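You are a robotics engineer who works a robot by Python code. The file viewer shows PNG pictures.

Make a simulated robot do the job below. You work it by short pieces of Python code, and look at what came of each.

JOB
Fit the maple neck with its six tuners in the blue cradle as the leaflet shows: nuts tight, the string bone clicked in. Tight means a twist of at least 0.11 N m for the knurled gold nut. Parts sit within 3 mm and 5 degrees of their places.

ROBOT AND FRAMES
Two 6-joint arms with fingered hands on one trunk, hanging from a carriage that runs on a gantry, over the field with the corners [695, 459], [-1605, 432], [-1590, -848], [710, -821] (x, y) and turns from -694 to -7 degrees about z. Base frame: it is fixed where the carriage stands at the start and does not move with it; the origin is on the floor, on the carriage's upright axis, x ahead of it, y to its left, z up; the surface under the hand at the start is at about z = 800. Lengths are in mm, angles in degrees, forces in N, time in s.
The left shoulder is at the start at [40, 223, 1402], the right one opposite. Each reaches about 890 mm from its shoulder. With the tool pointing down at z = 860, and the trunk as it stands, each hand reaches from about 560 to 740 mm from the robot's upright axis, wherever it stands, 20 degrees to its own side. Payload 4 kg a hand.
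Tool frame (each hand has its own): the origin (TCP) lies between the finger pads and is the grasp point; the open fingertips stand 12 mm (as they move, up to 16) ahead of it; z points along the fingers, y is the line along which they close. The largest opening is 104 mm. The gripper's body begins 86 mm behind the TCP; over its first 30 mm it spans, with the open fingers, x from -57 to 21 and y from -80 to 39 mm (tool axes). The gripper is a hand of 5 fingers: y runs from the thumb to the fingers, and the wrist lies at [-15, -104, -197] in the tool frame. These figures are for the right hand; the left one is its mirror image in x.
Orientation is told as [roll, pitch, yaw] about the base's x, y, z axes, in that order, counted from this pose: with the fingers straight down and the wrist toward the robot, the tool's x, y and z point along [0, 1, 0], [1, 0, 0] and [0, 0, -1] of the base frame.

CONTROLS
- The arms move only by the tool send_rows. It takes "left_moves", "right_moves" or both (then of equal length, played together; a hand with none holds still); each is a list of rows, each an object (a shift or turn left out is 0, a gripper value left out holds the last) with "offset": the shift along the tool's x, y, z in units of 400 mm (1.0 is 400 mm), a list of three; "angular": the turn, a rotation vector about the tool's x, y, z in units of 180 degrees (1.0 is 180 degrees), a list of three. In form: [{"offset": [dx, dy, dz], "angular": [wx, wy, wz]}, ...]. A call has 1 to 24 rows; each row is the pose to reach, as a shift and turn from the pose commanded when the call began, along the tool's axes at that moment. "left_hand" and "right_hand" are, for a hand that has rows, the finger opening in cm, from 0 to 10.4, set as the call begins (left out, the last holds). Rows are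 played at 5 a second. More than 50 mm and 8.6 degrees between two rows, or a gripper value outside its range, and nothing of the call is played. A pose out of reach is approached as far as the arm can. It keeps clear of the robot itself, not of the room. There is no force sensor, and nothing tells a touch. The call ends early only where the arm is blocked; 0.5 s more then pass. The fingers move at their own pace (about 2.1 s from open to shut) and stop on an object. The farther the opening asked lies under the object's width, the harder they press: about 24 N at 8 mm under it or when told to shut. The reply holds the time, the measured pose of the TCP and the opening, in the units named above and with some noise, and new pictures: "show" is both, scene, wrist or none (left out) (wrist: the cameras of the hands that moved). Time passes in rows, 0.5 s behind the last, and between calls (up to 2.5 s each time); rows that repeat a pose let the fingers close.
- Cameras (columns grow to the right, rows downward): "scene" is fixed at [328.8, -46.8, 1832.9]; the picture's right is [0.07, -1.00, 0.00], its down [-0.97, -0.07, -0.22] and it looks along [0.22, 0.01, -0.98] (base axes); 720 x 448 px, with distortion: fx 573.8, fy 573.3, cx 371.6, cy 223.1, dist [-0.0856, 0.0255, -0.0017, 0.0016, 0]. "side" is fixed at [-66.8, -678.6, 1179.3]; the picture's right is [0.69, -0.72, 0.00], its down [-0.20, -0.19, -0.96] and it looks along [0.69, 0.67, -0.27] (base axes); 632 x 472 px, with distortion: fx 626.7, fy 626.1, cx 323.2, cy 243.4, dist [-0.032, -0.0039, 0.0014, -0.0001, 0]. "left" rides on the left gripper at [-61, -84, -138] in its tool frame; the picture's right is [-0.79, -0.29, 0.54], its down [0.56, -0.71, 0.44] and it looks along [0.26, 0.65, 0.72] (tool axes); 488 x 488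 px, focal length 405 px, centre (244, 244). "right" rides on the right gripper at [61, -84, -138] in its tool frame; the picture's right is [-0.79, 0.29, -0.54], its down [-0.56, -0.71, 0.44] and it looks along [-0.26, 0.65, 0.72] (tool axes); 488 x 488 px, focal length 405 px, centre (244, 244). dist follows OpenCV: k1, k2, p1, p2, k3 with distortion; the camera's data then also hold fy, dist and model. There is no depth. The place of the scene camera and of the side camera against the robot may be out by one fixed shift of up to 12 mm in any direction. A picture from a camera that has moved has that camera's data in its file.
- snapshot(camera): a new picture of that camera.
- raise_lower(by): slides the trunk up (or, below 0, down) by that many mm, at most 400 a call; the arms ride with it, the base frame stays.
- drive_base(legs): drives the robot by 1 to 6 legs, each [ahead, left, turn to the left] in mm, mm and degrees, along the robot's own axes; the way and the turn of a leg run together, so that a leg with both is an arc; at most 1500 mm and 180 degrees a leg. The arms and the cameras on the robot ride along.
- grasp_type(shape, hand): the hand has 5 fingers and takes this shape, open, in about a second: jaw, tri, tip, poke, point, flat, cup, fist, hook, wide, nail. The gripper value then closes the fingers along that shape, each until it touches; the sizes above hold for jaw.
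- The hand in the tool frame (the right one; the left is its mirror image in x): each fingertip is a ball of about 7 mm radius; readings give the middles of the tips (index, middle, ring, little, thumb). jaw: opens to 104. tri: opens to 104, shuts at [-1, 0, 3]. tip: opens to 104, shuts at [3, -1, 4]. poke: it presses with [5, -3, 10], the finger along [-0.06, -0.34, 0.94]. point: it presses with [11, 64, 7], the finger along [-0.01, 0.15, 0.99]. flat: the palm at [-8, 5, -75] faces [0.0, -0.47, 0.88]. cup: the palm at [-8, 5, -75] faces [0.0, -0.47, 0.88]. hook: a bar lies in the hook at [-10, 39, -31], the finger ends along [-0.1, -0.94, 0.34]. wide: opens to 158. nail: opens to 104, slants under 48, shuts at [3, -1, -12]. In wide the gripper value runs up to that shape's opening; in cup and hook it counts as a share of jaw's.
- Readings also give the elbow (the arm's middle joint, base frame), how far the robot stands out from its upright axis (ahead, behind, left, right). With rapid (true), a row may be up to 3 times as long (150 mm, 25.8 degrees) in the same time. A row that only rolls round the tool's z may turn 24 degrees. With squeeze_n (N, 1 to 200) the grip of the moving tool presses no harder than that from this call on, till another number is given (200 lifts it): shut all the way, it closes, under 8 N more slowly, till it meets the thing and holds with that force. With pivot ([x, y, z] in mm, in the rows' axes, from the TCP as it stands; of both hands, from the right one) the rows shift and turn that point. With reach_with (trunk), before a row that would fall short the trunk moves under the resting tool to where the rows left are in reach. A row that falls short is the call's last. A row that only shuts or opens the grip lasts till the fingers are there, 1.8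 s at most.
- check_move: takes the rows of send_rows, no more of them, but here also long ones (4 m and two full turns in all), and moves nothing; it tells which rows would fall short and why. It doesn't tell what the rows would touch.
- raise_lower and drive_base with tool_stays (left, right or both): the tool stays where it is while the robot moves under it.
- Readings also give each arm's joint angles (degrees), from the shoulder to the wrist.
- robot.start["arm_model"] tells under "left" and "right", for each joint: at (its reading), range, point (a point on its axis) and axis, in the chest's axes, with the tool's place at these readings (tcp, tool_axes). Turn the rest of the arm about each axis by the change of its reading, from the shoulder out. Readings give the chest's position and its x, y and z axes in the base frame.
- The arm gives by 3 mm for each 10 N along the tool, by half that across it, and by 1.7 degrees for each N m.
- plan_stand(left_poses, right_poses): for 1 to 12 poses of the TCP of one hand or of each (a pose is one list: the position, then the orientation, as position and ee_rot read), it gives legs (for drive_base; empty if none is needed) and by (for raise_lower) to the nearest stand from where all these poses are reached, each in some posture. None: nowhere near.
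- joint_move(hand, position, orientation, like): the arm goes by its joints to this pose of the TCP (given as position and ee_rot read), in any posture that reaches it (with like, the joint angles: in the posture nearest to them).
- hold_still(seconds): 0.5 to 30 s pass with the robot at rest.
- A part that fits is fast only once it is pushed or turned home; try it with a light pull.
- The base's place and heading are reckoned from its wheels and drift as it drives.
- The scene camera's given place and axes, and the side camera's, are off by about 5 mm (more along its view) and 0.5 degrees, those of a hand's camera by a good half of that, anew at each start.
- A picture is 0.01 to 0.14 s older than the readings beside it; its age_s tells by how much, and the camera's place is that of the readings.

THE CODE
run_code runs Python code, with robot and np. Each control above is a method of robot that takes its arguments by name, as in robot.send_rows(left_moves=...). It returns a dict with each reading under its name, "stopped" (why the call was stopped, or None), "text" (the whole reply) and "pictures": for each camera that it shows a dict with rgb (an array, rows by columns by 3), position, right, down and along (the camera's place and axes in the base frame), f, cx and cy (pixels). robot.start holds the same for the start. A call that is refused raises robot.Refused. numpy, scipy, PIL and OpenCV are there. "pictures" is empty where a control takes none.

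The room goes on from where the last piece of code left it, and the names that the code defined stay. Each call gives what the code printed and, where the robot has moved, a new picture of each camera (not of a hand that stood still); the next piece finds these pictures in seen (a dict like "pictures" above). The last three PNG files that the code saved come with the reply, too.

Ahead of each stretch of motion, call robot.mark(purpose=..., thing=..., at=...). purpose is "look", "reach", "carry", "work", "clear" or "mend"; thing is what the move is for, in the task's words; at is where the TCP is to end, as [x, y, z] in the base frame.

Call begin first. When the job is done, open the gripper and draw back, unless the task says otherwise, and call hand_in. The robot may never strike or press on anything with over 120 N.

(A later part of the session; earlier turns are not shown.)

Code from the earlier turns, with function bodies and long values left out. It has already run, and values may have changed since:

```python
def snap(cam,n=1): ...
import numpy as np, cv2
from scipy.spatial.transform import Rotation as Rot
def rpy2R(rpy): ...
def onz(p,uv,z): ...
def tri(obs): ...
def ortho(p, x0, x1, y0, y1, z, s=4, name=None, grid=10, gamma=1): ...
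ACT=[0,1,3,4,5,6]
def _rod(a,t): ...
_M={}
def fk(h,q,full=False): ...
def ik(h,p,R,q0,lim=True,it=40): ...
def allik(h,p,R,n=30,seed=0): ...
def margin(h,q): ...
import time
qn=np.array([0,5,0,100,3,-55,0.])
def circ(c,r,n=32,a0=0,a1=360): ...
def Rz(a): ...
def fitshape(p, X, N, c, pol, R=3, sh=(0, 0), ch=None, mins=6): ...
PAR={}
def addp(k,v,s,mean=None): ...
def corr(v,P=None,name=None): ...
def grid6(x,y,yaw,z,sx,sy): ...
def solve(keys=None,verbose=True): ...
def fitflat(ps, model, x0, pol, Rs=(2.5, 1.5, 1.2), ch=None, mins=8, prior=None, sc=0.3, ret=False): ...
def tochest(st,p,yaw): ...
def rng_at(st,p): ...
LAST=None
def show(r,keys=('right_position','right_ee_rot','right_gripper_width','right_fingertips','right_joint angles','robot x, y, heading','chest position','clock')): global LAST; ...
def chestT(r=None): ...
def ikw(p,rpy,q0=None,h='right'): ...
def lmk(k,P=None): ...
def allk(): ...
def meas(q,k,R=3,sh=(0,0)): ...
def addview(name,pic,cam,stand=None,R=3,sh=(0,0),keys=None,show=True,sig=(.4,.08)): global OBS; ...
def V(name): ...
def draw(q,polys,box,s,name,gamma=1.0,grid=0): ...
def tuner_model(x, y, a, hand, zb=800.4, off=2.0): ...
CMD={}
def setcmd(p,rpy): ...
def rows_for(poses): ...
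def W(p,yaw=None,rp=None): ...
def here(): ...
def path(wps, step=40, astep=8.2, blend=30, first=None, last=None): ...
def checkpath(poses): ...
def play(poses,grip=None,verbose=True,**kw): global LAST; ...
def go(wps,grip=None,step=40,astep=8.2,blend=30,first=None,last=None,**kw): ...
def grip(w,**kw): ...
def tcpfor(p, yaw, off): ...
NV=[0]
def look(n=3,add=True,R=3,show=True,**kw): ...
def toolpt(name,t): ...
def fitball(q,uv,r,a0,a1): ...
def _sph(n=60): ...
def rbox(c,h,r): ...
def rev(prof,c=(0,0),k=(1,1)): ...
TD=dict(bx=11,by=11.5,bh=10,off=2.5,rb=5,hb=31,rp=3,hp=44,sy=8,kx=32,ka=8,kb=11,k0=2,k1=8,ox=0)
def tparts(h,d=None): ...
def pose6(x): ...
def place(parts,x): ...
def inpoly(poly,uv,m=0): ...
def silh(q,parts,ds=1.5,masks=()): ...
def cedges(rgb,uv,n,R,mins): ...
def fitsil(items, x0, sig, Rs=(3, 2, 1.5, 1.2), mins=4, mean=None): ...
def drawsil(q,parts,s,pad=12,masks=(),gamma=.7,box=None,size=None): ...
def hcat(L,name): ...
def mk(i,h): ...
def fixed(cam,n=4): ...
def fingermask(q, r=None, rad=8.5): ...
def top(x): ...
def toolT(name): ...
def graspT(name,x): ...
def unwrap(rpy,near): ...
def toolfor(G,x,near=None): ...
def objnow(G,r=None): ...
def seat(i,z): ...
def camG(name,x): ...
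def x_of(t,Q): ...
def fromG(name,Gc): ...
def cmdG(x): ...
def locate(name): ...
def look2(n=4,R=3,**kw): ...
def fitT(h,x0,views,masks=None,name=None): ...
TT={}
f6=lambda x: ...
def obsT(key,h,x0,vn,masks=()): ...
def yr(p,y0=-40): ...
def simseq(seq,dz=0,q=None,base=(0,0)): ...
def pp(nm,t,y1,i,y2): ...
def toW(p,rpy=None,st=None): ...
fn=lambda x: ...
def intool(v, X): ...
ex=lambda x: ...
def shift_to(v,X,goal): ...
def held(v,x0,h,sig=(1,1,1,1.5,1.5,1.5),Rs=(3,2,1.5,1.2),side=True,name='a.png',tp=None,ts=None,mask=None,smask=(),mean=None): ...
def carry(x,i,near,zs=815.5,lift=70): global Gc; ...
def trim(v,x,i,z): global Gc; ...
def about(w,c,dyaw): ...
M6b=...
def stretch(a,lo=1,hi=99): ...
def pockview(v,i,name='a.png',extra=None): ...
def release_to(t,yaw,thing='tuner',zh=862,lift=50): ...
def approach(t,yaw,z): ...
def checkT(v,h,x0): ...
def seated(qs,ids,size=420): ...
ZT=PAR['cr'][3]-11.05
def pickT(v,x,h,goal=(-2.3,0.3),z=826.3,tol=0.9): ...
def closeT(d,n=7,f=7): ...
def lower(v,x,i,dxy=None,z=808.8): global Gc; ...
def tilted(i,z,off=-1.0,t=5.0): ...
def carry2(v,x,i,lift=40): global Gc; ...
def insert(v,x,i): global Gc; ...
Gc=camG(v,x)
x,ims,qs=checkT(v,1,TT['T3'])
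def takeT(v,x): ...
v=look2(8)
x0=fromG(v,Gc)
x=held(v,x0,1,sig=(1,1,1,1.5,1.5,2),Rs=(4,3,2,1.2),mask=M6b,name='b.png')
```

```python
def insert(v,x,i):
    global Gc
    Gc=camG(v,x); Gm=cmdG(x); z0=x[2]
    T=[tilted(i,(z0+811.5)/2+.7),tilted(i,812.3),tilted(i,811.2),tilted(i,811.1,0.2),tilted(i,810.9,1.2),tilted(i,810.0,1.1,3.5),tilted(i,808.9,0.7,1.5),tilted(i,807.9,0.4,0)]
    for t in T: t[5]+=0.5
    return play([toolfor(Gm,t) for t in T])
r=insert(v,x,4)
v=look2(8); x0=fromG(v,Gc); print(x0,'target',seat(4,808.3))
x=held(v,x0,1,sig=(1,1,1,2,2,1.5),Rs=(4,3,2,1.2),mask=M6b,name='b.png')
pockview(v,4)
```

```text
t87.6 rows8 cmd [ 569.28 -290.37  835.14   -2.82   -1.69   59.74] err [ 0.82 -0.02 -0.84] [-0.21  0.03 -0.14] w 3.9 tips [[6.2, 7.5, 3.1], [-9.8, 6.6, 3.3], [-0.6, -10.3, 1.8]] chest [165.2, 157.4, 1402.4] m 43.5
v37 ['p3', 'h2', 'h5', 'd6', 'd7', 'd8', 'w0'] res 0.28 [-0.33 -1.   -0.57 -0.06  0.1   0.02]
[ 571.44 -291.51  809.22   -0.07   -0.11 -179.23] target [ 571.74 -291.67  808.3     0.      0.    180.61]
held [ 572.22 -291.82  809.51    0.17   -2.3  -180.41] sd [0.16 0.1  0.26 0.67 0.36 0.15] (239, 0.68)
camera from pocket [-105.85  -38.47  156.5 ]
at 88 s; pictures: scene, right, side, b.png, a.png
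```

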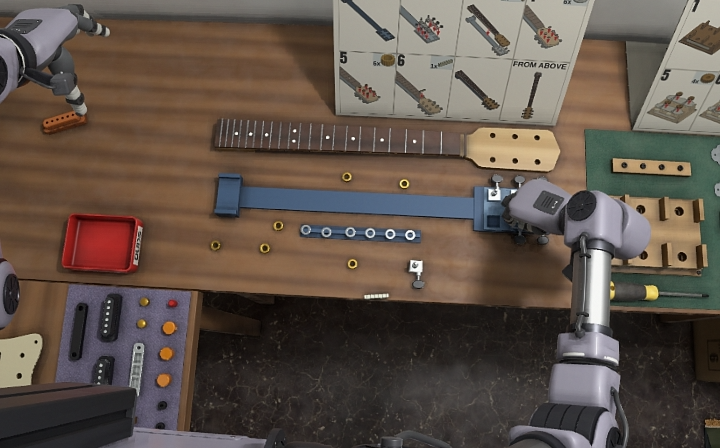

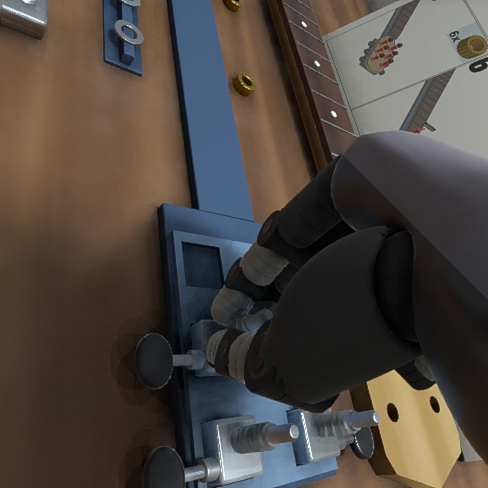

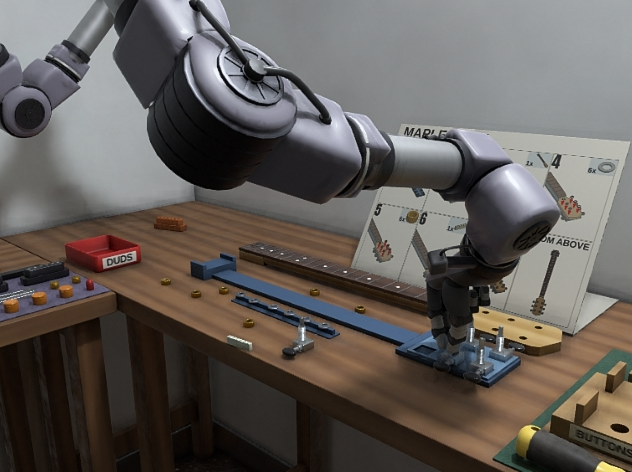

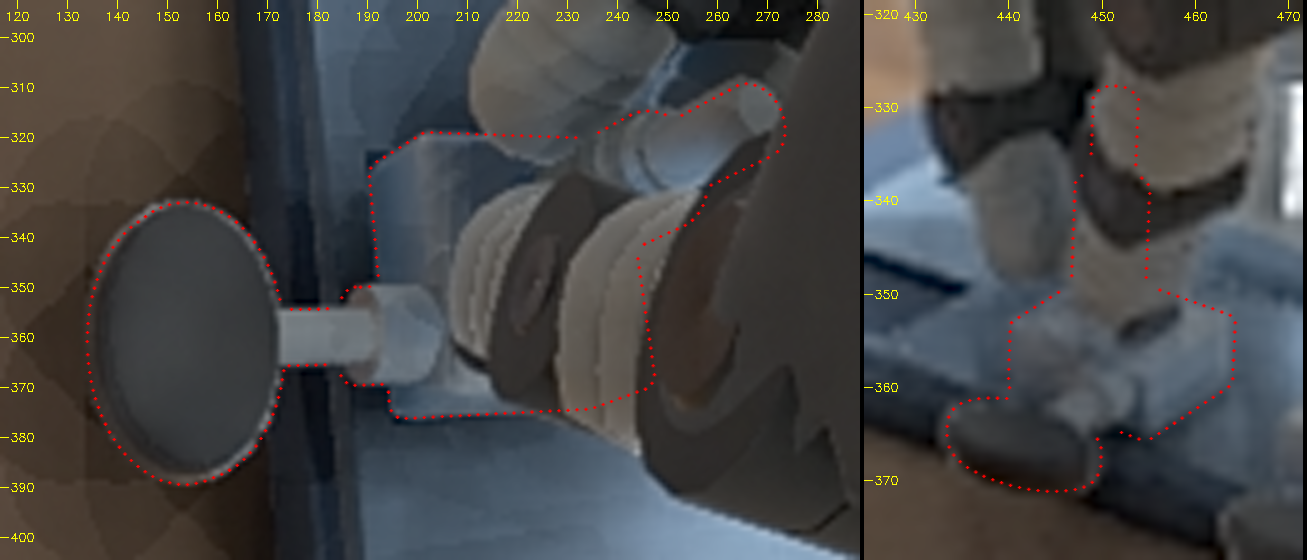

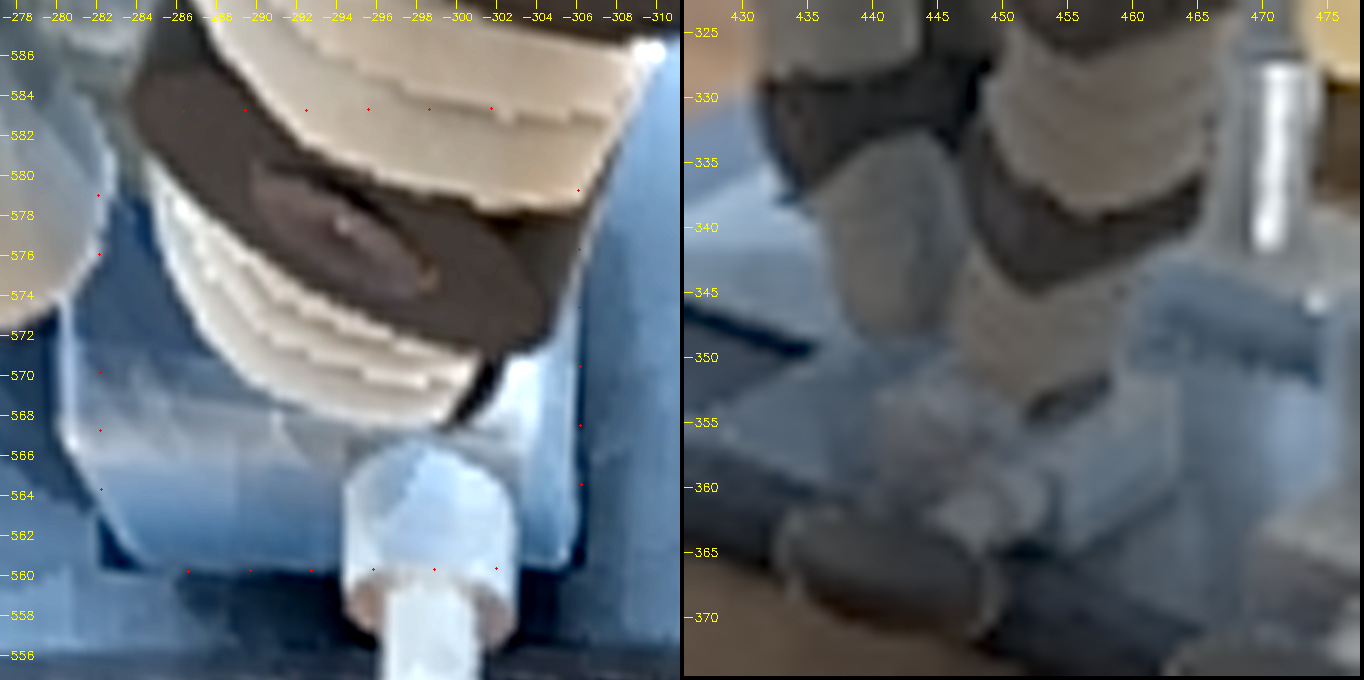

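```python
r=release_to(TT['T2'],42)
v=look2()
x,ims,qs=checkT(v,1,TT['T2']); hcat(ims+seated(qs,[4]),'a.png')
```

```text
t91.7 rows11 cmd [ 479.19 -110.63  862.      0.      0.     42.  ] err [ 0.24 -0.3  -2.4 ] [-0.14  0.01 -0.1 ] w 27.0 tips [[6.9, 20.0, 3.9], [-10.5, 18.8, 2.5], [-0.5, -21.2, 3.5]] chest [165.2, 157.4, 1402.4] m 21.9
v38 ['d2', 'd3', 'd4', 'd5', 'w2', 'w3', 'w4', 'w5'] res 0.2 [-0.22  0.01  0.2   0.01 -0.04 -0.04]
tuner [ 480.82 -112.55  180.43] (195, 0.81) was [ 480.95 -112.14  180.26]
at 92 s; pictures: scene, right, side, a.png
```

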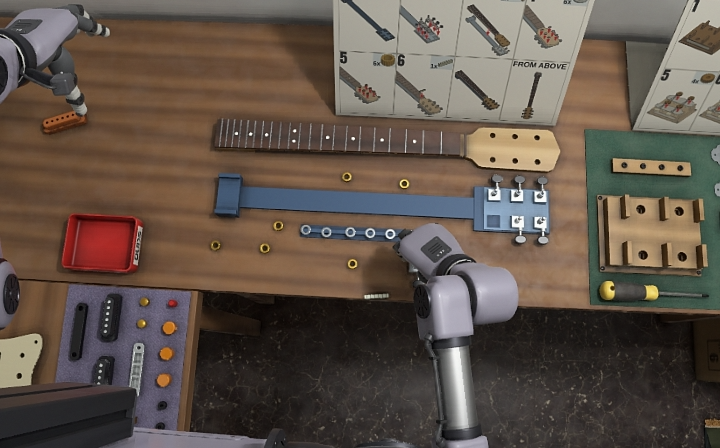

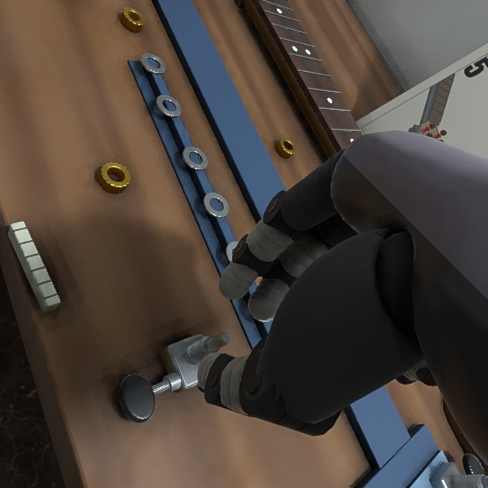

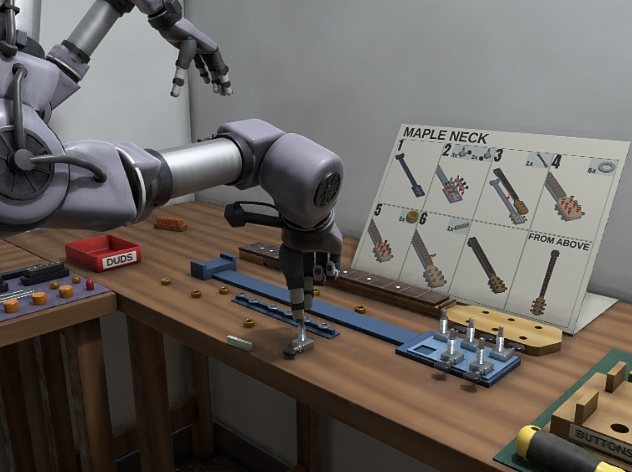

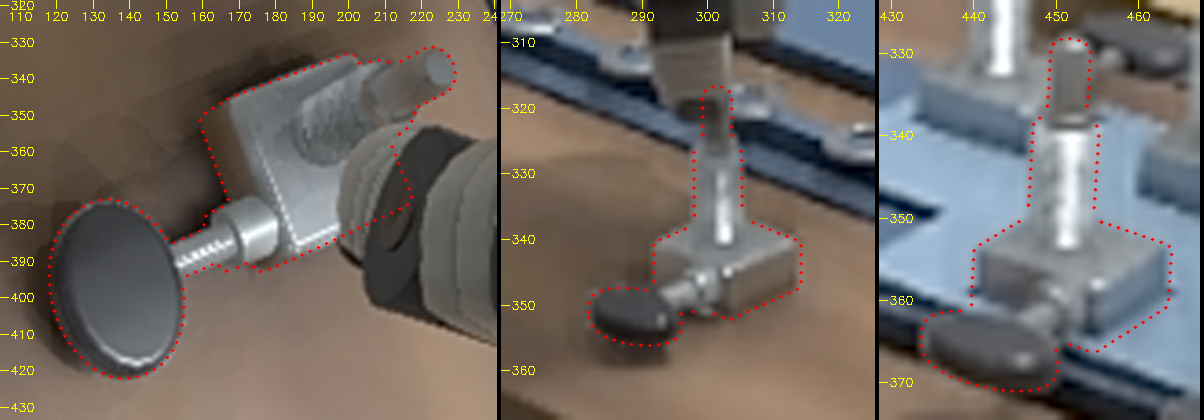

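```python
v,x=takeT(v,x)
```

```text
in tool [-2.71  0.87 36.06] shift [0.79 0.42 0.  ]
t93.0 rows5 cmd [ 479.98 -110.21  827.3     0.      0.     42.  ] err [ 0.86  0.08 -2.2 ] [0. 0. 0.] w 27.0 tips [[6.9, 20.0, 3.9], [-10.5, 18.8, 2.5], [-0.5, -21.2, 3.5]] chest [165.1, 157.4, 1402.4] m 25.1
v39 ['d3', 'd4', 'd5', 'd6', 'w2', 'w3', 'w4', 'w5'] res 0.29 [-1.57 -0.6  -0.07 -0.02  0.02  0.02]
tuner [ 481.05 -112.29  180.19] (193, 0.83)
in tool [-2.71 -1.18  1.1 ] shift [-0.74 -0.94  0.  ]
t94.9 rows7 cmd [ 479.23 -111.15  827.3     0.      0.     42.  ] err [ 0.6   0.12 -3.  ] [0. 0. 0.] w 2.2 tips [[5.7, 7.1, 3.4], [-9.9, 8.6, 4.0], [0.2, -9.0, 3.5]] chest [165.2, 157.4, 1402.4] m 30.8
v40 ['d3', 'd4', 'd5', 'd6', 'w2', 'w3', 'w4', 'w5'] res 0.13 [-0.27 -0.02  0.05 -0.    0.07 -0.05]
held [ 480.88 -112.18  801.03    0.68    1.47  178.59] sd [0.13 0.14 0.21 0.78 0.34 0.19] (228, 0.76)
at 95 s; pictures: scene, right, side, a.png
```

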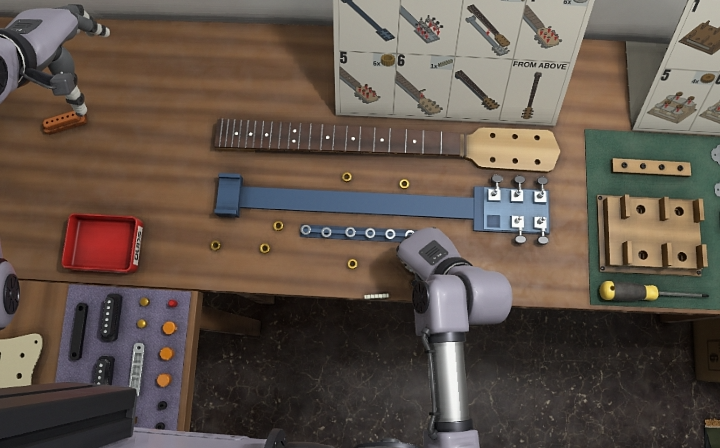

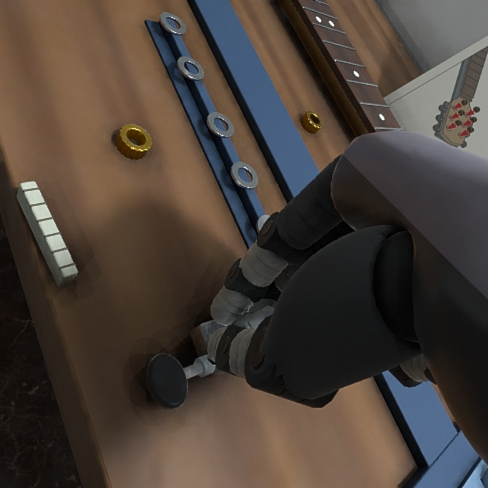

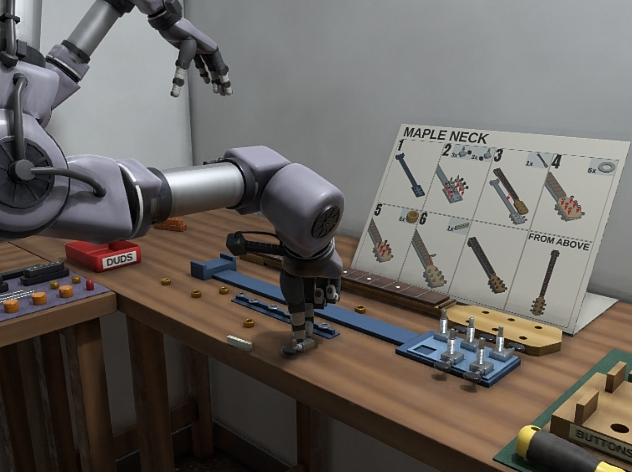

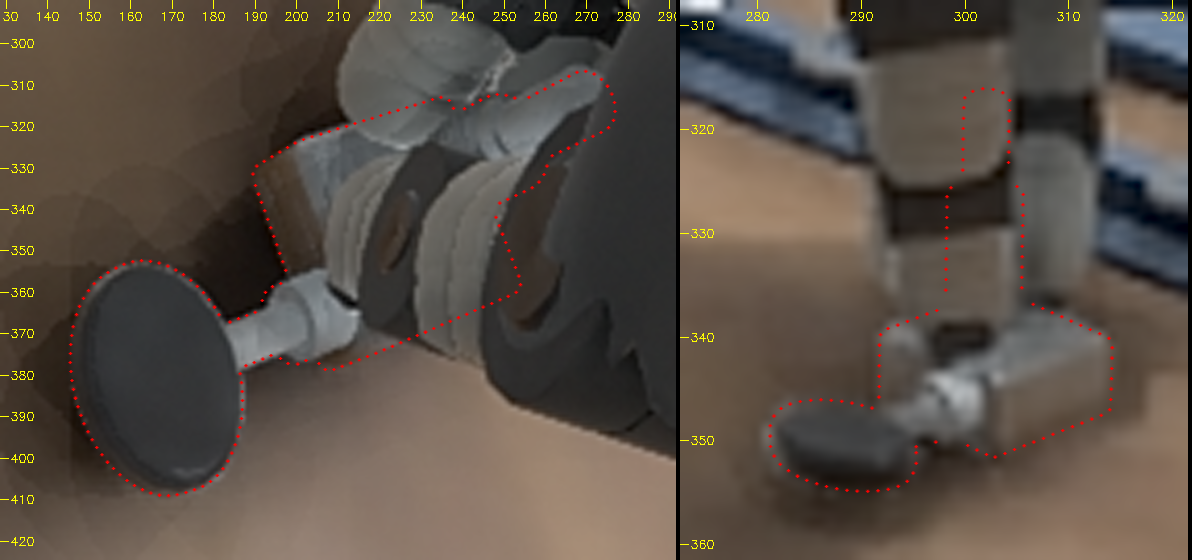

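```python
r=carry2(v,x,3)
v=look2(8); x0=fromG(v,Gc); print(x0)
x=held(v,x0,1,sig=(1,1,1,1.5,1.5,3),Rs=(6,4,3,2,1.2),mask=M6b,name='b.png'); print('target',tilted(3,811.6))
```

```text
to [ 570.21 -247.13  844.1    -1.61    6.44   44.02]
t97.6 rows11 cmd [ 570.21 -247.13  844.1    -1.61    6.44   44.02] err [ 0.12  0.04 -1.7 ] [-0.11  0.12  0.08] w 2.1 tips [[6.1, 5.6, 2.6], [-9.9, 8.6, 4.0], [0.2, -9.0, 3.5]] chest [165.1, 157.4, 1402.4] m 24.2
v41 ['h5', 'd7', 'd8', 'w0', 'w1'] res 0.27 [-0.78 -0.23  1.41 -0.03  0.02 -0.06]
[ 569.77 -250.93  818.71   -5.09    5.17 -179.28]
held [ 569.49 -250.33  818.72   -4.05    6.05 -177.75] sd [0.12 0.14 0.19 0.68 0.32 0.19] (238, 0.72)
target [ 570.29 -250.67  811.6    -5.      5.    180.61]
at 98 s; pictures: scene, right, side, b.png
```

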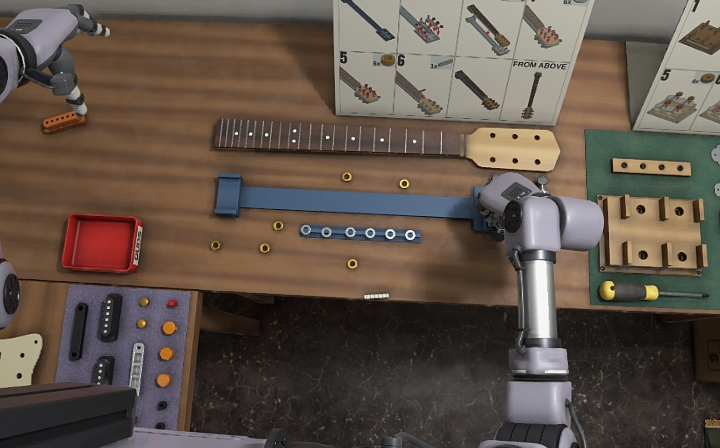

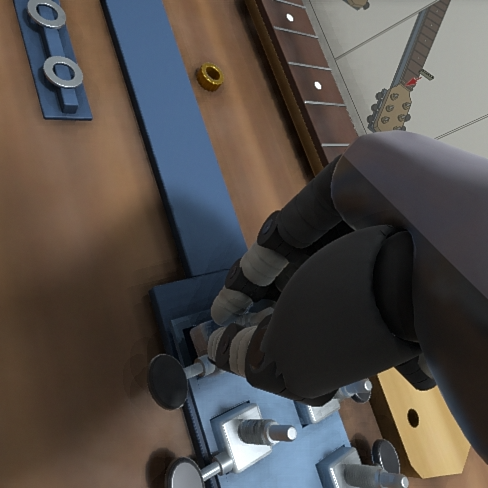

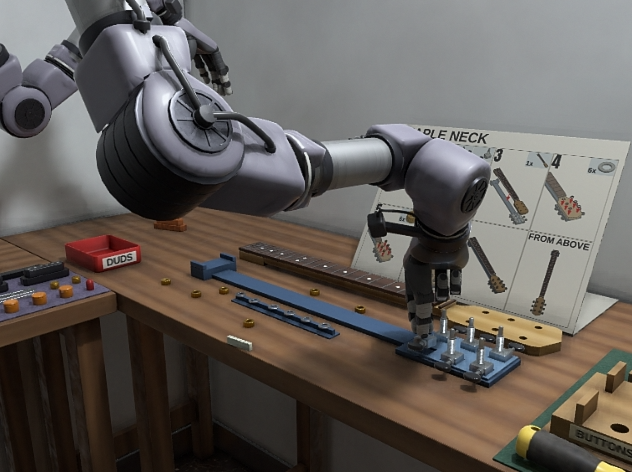

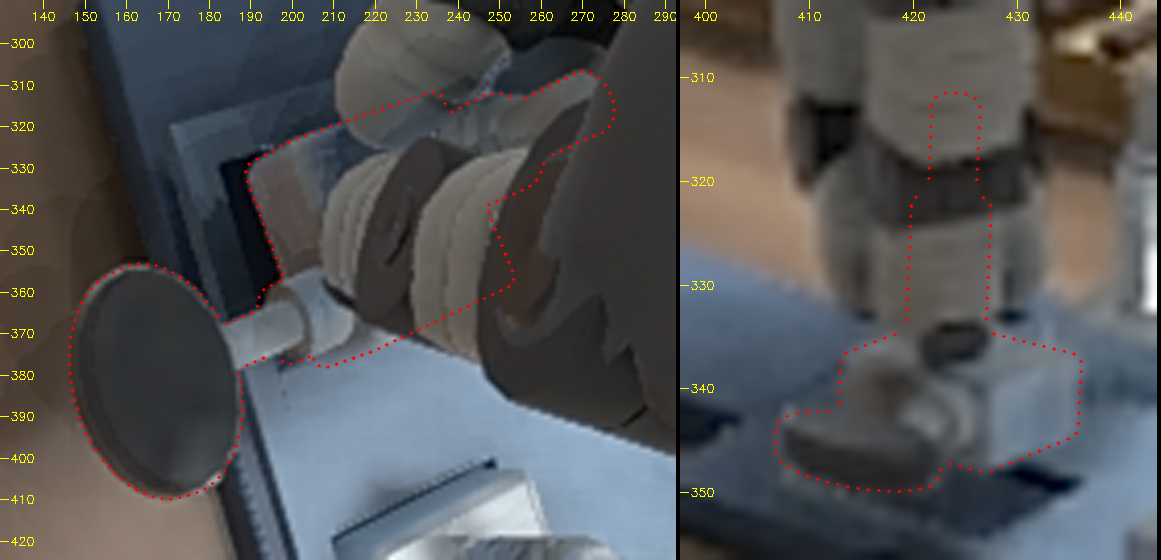

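```python
r=insert(v,x,3)
v=look2(8); x0=fromG(v,Gc); print(x0,'target',seat(3,808.3))
x=held(v,x0,1,sig=(1,1,1,2,2,1.5),Rs=(4,3,2,1.2),mask=M6b,name='b.png')
pockview(v,3)
```

```text
t99.6 rows8 cmd [ 569.74 -247.83  833.37   -2.89   -0.73   42.82] err [-0.91 -0.76 -0.87] [-0.1   0.09  0.08] w 2.1 tips [[6.1, 5.6, 2.6], [-9.9, 8.6, 4.0], [1.9, -9.3, 3.2]] chest [165.2, 157.4, 1402.4] m 49.0
v42 ['h5', 'd7', 'd8', 'w0', 'w1'] res 0.38 [-1.35  1.04 -0.15  0.03  0.17  0.12]
[ 571.72 -250.13  808.78    0.14    0.19 -178.77] target [ 571.29 -249.67  808.3     0.      0.    180.61]
held [ 572.21 -250.3   808.46   -1.93   -0.23 -179.57] sd [0.18 0.12 0.27 0.8  0.37 0.19] (213, 0.65)
camera from pocket [-111.12   -6.2   156.44]
at 100 s; pictures: scene, right, side, b.png, a.png
```

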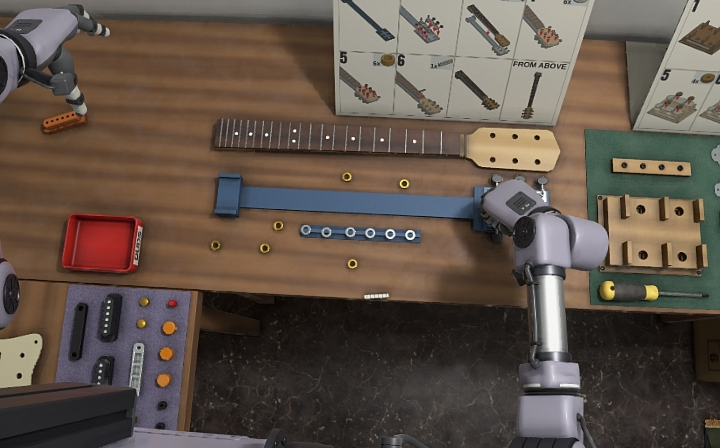

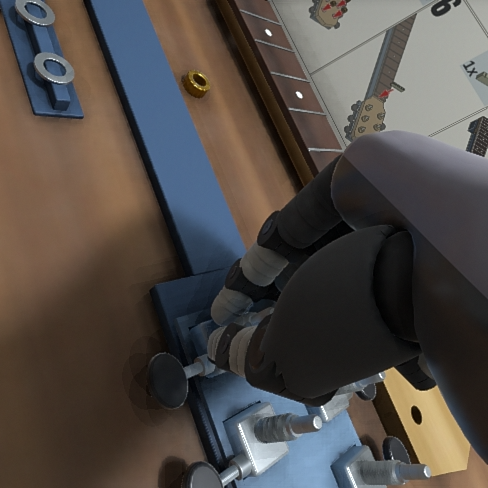

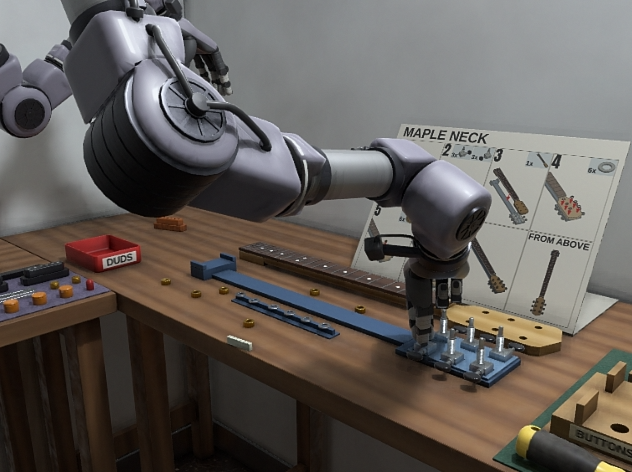

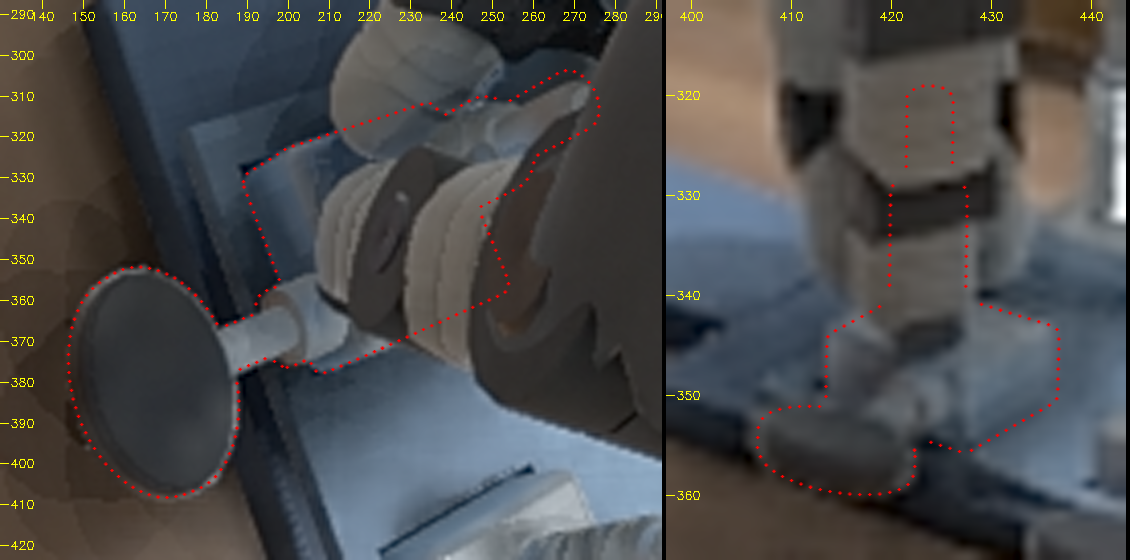

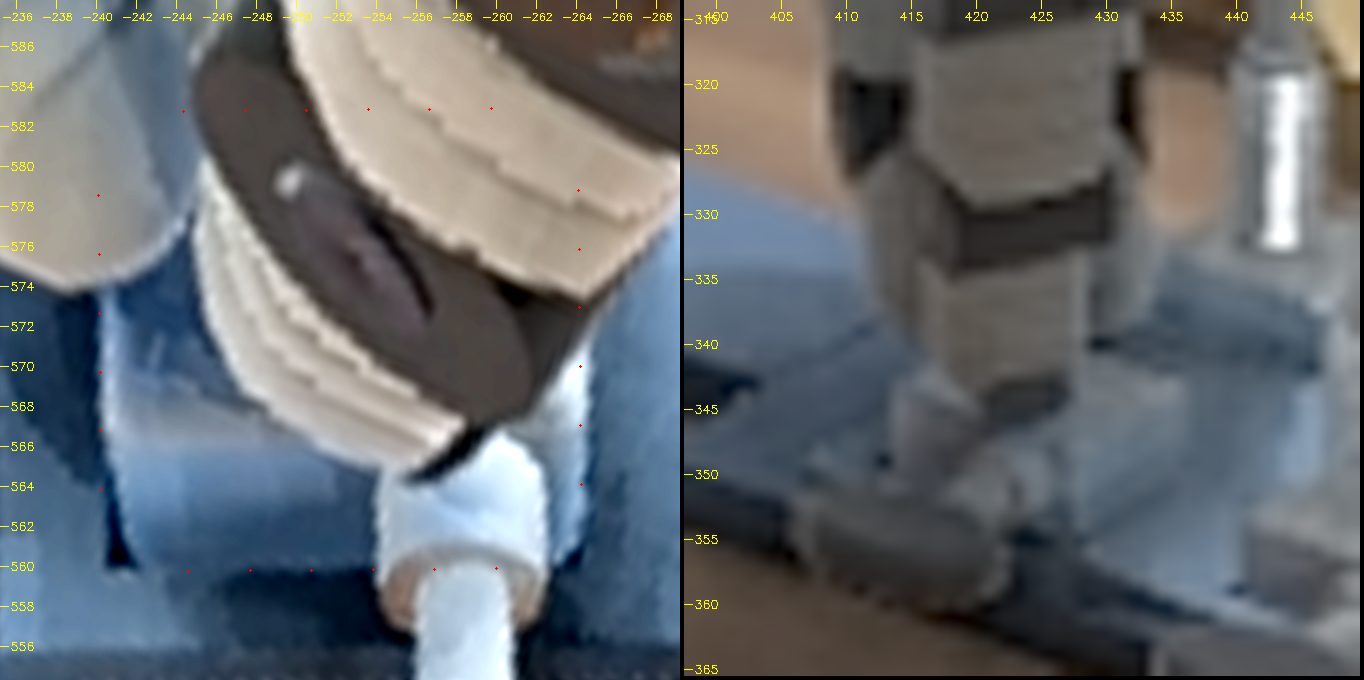

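```python
t=time.time(); solve(verbose=False); print(time.time()-t,PAR['cam_right'],PAR['cr'],PAR['nk'],PAR['dz'],PAR['stand2'],PAR['wz'],PAR['cam_left'],PAR['stand0'])
ZT=PAR['cr'][3]-11.05
a=ortho(V('0left'),540,750,150,290,825.2,5,None,gamma=.75); b=ortho(V('0scene'),540,750,150,290,825.2,5,None,gamma=.75)
hcat([a,b],'a.png')
ortho(V('0scene'),670,780,-390,-60,825.2,4.5,'b.png',gamma=.8)
```

```text
26.030283212661743 [ 1.1   0.14 -1.53  0.01  0.02  0.09] [ 596.01 -294.09    0.58  811.4 ] [ 712.95 -290.35    0.61  814.33] [11.03 10.  ] [-0.35  0.46 -0.02] [812.72] [-0.76 -0.87  3.16  0.12 -0.13  0.03] [ 0.41  0.39 -0.08]
at 100 s; pictures: a.png, b.png
```

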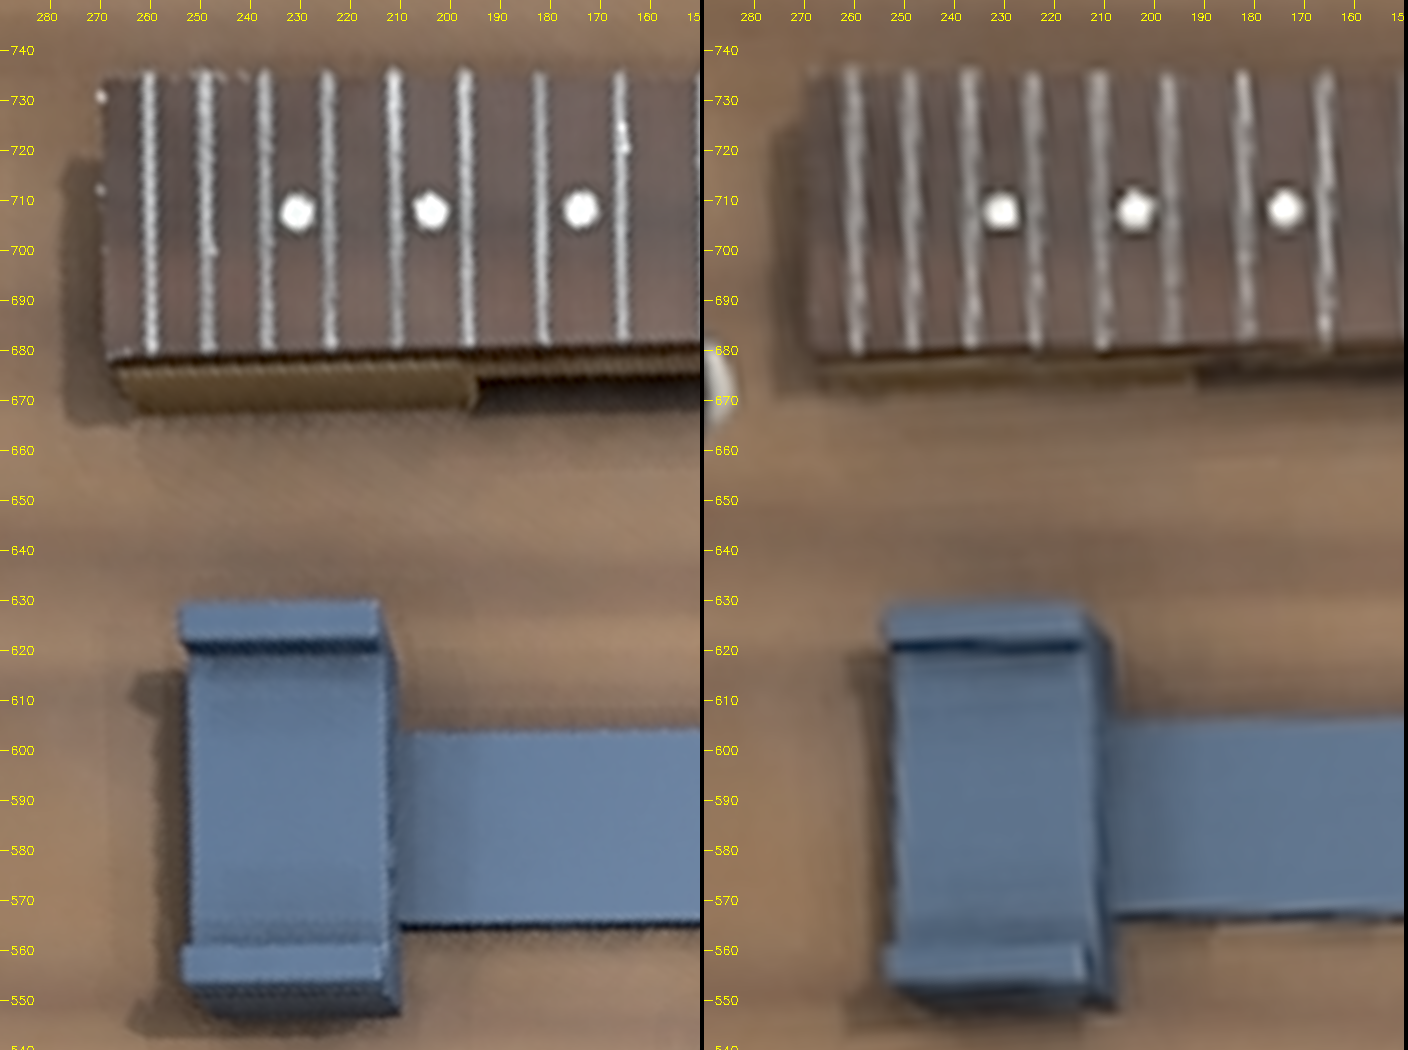

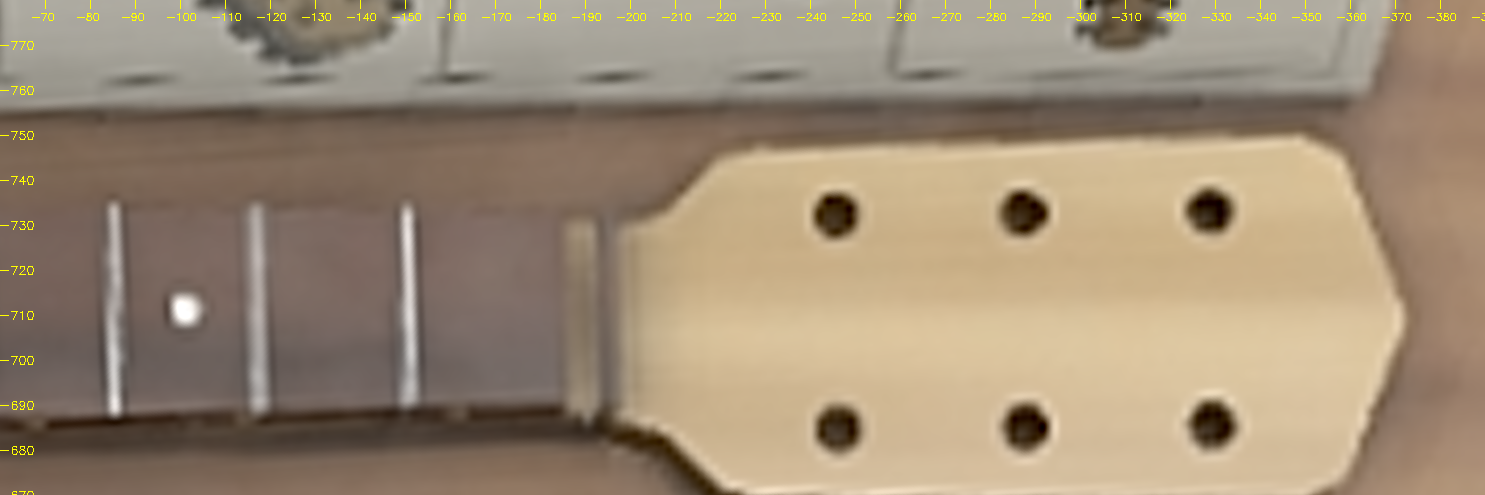

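```python
print(_M['left'][5][ACT].T)
for bx in (40,90,140):
  for by in (-10,):
    for cz in (1402,):
      out=[]
      for h,y in (('right',-165),('left',150)):
        m=[]
        for x_,z in ((710,870),(710,819),(710,885),(593,885),(593,838)):
            q,ok=ik(h,np.array([x_-bx,y-by,z-cz]),rpy2R([0,0,0.7]),qn); m.append((bool(ok),int(margin(h,q)),int(q[3])))
        out.append(m)
      print(bx,by,out)
print([np.round(q).tolist() for q in allik('left',np.array([620,160,-583]),rpy2R([0,0,0.7]),30)])
q0=np.array(LAST['left_joint angles']); q1,ok=ik('left',np.array([610,170,-450]),rpy2R([0,0,0]),qn); print(q0,q1,ok)
for s in np.linspace(0,1,11):
    p,R=fk('left',q0+(q1-q0)*s); print(round(s,1),p+[90,-10,1402],R[:,2])
```

```text
[[ -66.  -23.    2. -164. -115. -172.]
 [ 170.  147.  144.  164.  115.  172.]]
40 -10 [[(True, 11, 43), (True, 13, 16), (True, 11, 47), (True, 6, 82), (True, 8, 73)], [(True, 12, 43), (True, 13, 17), (True, 11, 48), (True, 7, 82), (True, 8, 73)]]
90 -10 [[(True, 10, 62), (True, 11, 48), (True, 9, 65), (True, 4, 93), (True, 6, 84)], [(True, 10, 62), (True, 11, 48), (True, 10, 65), (True, 4, 93), (True, 6, 84)]]
140 -10 [[(True, 8, 76), (True, 9, 64), (True, 7, 78), (True, 1, 101), (True, 4, 93)], [(True, 8, 76), (True, 10, 64), (True, 8, 78), (True, 1, 101), (True, 4, 93)]]
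[[26.0, -11.0, 0.0, 49.0, -18.0, -39.0, 13.0]]
[  23.1   15.6    0.   118.4 -163.9  103.5 -172.4] [ 22.65 -13.67   0.    80.45 -14.47 -66.38   2.44] True
0.0 [ 602.65  194.24 1125.92] [-0.   -0.01 -1.  ]
0.1 [ 633.3   108.22 1169.59] [ 0.14 -0.47 -0.87]
0.2 [ 647.33   48.83 1246.37] [ 0.19 -0.86 -0.48]
0.3 [ 655.9    38.99 1336.52] [ 0.2  -0.98  0.1 ]
0.4 [ 671.14   83.39 1408.63] [ 0.23 -0.73  0.64]
0.5 [ 698.73  164.6  1432.28] [ 0.33 -0.21  0.92]
0.6 [ 733.97  249.54 1391.82] [0.48 0.37 0.79]
0.7 [ 763.71  303.54 1294.07] [0.59 0.75 0.31]
0.8 [ 772.86  304.63 1165.61] [ 0.56  0.77 -0.32]
0.9 [ 751.7   251.18 1041.6 ] [ 0.34  0.46 -0.82]
1.0 [699.99 160.   952.02] [ 0.  0. -1.]
at 100 s; pictures: none, as the robot has not moved
```

```python
print('leaflet top',tri([(V('1a'),(245,20)),(V('0side'),(401.5,124))]),'bottom',tri([(V('1a'),(75,271)),(V('0scene'),(335.5,114.5))]))
for n in ('v4','v5'):
    print([np.round(meas(V(n),k)[1]+5,2) for k in('h2','h4','h5')])
def nkpt(u,y,z=0):
    n=PAR['nk']; return Rz(n[2])@[u,y,0]+[n[0],n[1],n[3]+z]
gR=nkpt(0,117,5.5); gL=nkpt(0,465,5.5); print(gR,gL)
robot.mark(purpose='clear',thing='tuner',at=[float(u) for u in CMD['p']+[0,0,50]])
grip(2.6,verbose=False)
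robot.mark(purpose='reach',thing='neck',at=[float(u) for u in gR])
P_=path([W(CMD['p']+[0,0,50]),W(gR+[-10,0,62],0.6,(0,0)),W(gR+[0,0,48],0.6,(0,0))],blend=16,first=10,last=8)
k=int(np.argmax(P_[:,2]>872))+1
r=play(P_[:k],verbose=False); r=play(P_[k:],6.0)
v=look2()
qs=fixed('side'); hcat(seated(qs,[3,4,5],420),'a.png')
```

```text
leaflet top (array([ 912.8 ,   50.17, 1065.43]), [array([-0.8,  0.5]), array([ 0.3, -0.4])]) bottom (array([756.86,  47.57, 819.24]), [array([-0.2, -0.7]), array([0.3, 0.3])])
[np.float64(5.26), np.float64(5.3), np.float64(5.26)]
[np.float64(5.25), np.float64(5.3), np.float64(5.26)]
[ 711.71 -173.36  819.83] [708.02 174.62 819.83]
t104.1 rows8 cmd [ 711.71 -173.36  867.83    0.      0.      0.6 ] err [-0.35  0.06 -2.23] [ 0.1  0.2 -0.2] w 58.1 tips [[8.9, 37.8, 3.7], [-9.7, 37.6, 4.2], [0.2, -37.3, 3.1]] chest [165.2, 157.4, 1402.4] m 31.9
v43 ['h2', 'h3', 'd8'] res 0.12 [-1.08 -0.9  -0.08 -0.04  0.12 -0.09]
at 104 s; pictures: scene, right, side, a.png
```

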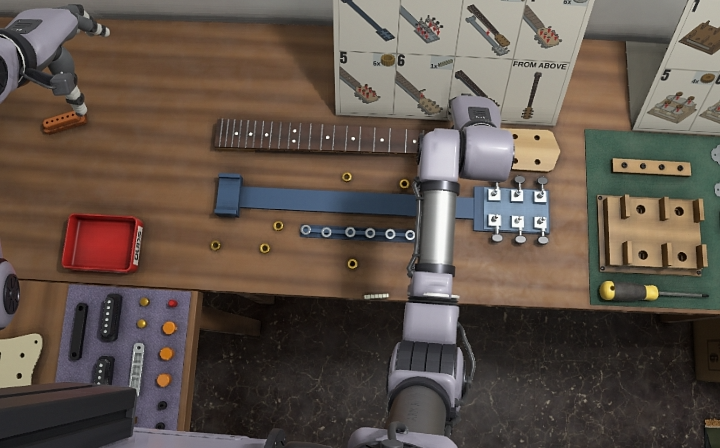

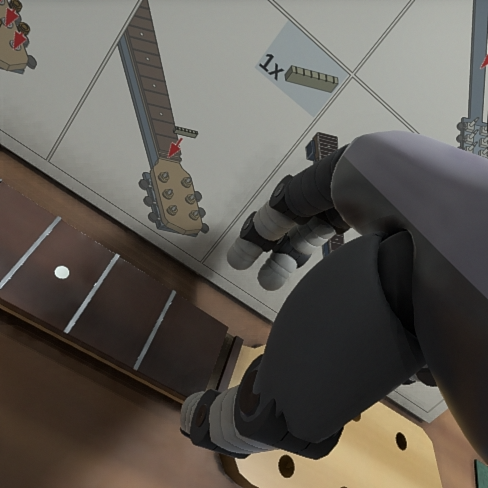

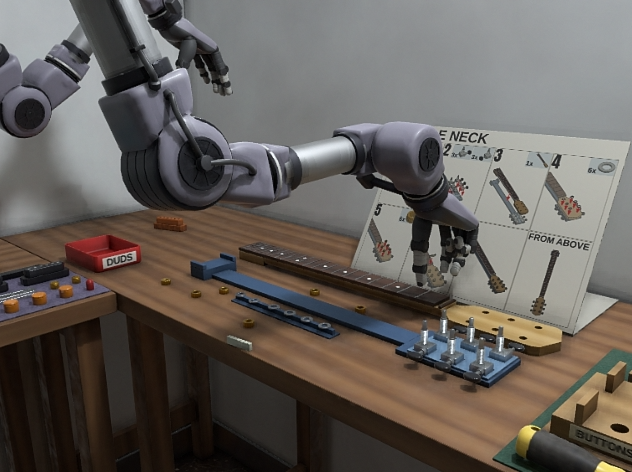

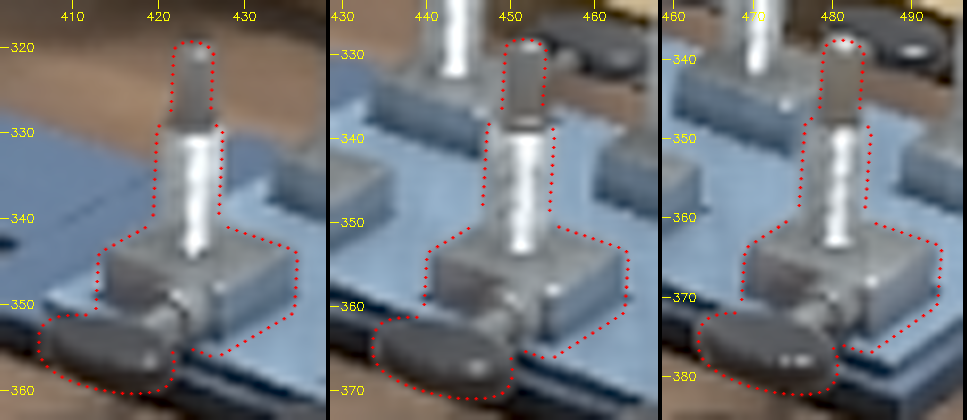

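```python
q=V(v); print('leaflet foot',onz(q,[(100,205),(200,272)],800.4))
robot.mark(purpose='reach',thing='neck',at=[float(u) for u in gL])
r=robot.drive_base(legs=[[-85,-159,0]],tool_stays='right'); STAND=3; addp('stand3',[0,0,0],[2,2,.15]); show(r)
r=robot.grasp_type(shape='tri',hand='left'); show(r,('left_position','left_joint angles','left_fingertips'))
tgtL=[700,175,950]; q1,ok=ikw(tgtL,[0,0,0.6],h='left'); print(q1,ok)
try:
    r=robot.joint_move(hand='left',position=tgtL,orientation=[0,0,0.6],like=[float(u) for u in q1]); show(r,('left_position','left_ee_rot','left_joint angles','right_position','chest position','clock'))
except robot.Refused as e: print('refused',e)
```

```text
leaflet foot [[ 770.26  -93.34  800.4 ]
 [ 770.12 -164.75  800.4 ]]
stopped: None | position [711.8, -172.9, 865.8] | ee_rot [0.1, 0.1, 0.3] | gripper_width 58.1 | fingertips [[8.9, 37.8, 3.7], [-9.7, 37.6, 4.2], [-26.0, -6.5, -54.3], [-42.6, -9.9, -61.9], [0.2, -37.3, 3.1]] | joint angles [25.9, -10.3, 0.0, 59.7, -13.1, -49.3, 6.5] | robot x, y, heading [77.5, -2.9, 0.3] | chest position [80.5, 1.0, 1402.5] | clock 108.4
stopped: None | left_position [592.2, 205.0, 1126.1] | left_joint angles [23.1, 15.6, 0.0, 118.5, -163.9, 103.5, -172.5] | left_fingertips [[-11.5, 58.2, 2.7], [10.1, 59.2, 4.2], [26.0, -7.7, -50.3], [42.1, -9.8, -55.6], [-0.5, -58.7, 2.3]]
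[ 24.29 -12.95   0.    77.49 -14.24 -65.14   3.53] True
stopped: None | left_position [700.5, 175.6, 948.8] | left_ee_rot [0.1, -0.1, 0.5] | left_joint angles [24.1, -12.9, 0.0, 78.0, -14.0, -65.3, 3.2] | position [711.4, -172.8, 866.3] | chest position [80.2, 0.8, 1402.5] | clock 114.2
at 114 s; pictures: scene, left, side
```

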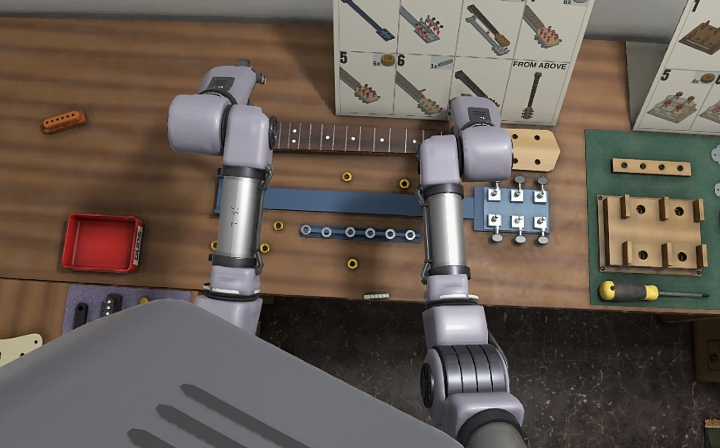

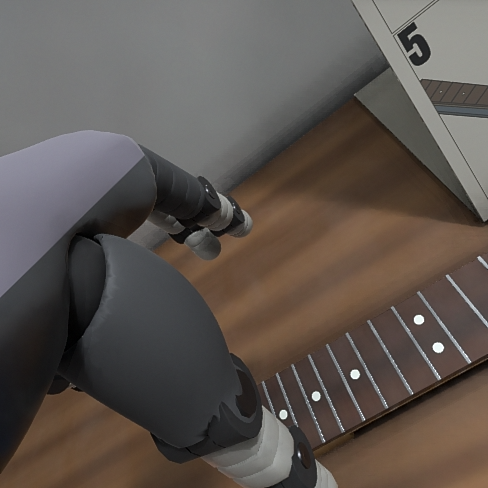

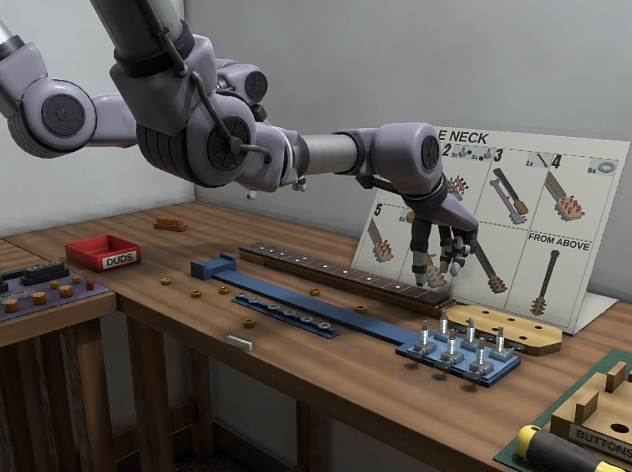

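```python
lib8=r'''
def rows_from(c,poses):
    p0=c[:3]; Rc=rpy2R(c[3:]); rows=[]
    for w in poses:
        o=Rc.T@(np.array(w[:3])-p0)/400; a=Rot.from_matrix(Rc.T@rpy2R(w[3:])).as_rotvec()/np.pi
        rows.append({'offset':[float(v) for v in o],'angular':[float(v) for v in a]})
    return rows
def play2(PR,PL,gr=None,gl=None,**kw):
    global LAST,CL
    for h,Ps in(('right',PR),('left',PL)):
        q=np.array(LAST[h+'_joint angles'])
        for w in Ps:
            q,ok=ikw(w[:3],w[3:],q,h)
            if not ok: raise RuntimeError('model: %s out of reach %s'%(h,w))
    a=dict(kw)
    if gr is not None: a['right_hand']=gr
    if gl is not None: a['left_hand']=gl
    r=robot.send_rows(right_moves=rows_from(here(),PR),left_moves=rows_from(CL,PL),**a); LAST=r
    setcmd(PR[-1][:3],PR[-1][3:]); CL=np.array(PL[-1],float)
    for h,c in(('right',here()),('left',CL)):
        print('t%.1f'%r['clock'],h,'cmd',c,'err',toW(r[h+'_position'])-c[:3],np.array(r[h+'_ee_rot'])-c[3:],'w',r[h+'_gripper_width'],[r[h+'_fingertips'][i] for i in(0,1,4)])
    if r['stopped']: print(r['text']); raise RuntimeError('stopped')
    return r
def lookL(n=4,R=4,add=True):
    NV[0]+=1; name='l%d'%NV[0]; p=snap('left',n); p['tcp'],p['rot']=toW(LAST['left_position'],LAST['left_ee_rot'])
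    addview(name,p,'left',R=R,sig=(.5,.08),keys=None if add else ['w0']); return name
'''
open('lib8.py','w').write(lib8); exec(lib8)
vl=lookL(R=6); v=look(4,R=5,sig=(.5,.08))
solve(['stand3','n_'+vl,'n_'+v,'cam_left'],verbose=False); print(PAR['stand3'],PAR['n_'+vl],PAR['n_'+v],PAR['cam_left'])
draw(V(vl),[(circ(lmk(k),3)[0],(255,0,0)) for k in allk()],(244,244,488,488),3,'a.png')
```

```text
l44 d0[1.5 0.7] d1[1.3 0.8] d2[1.2 0.8] d3[1.  0.7] d4[1.1 0.8]
v45 h2[-1.6  0. ] h3[-2.2  0.4] d8[-3.9 -0.5]
[ 0.56 -0.72 -0.03] [-0.16  0.39  0.32  0.08  0.01 -0.  ] [ 0.19 -0.43 -0.25 -0.05 -0.02 -0.02] [-1.62 -1.04  2.63  0.11 -0.06  0.08]
at 114 s; pictures: a.png
```

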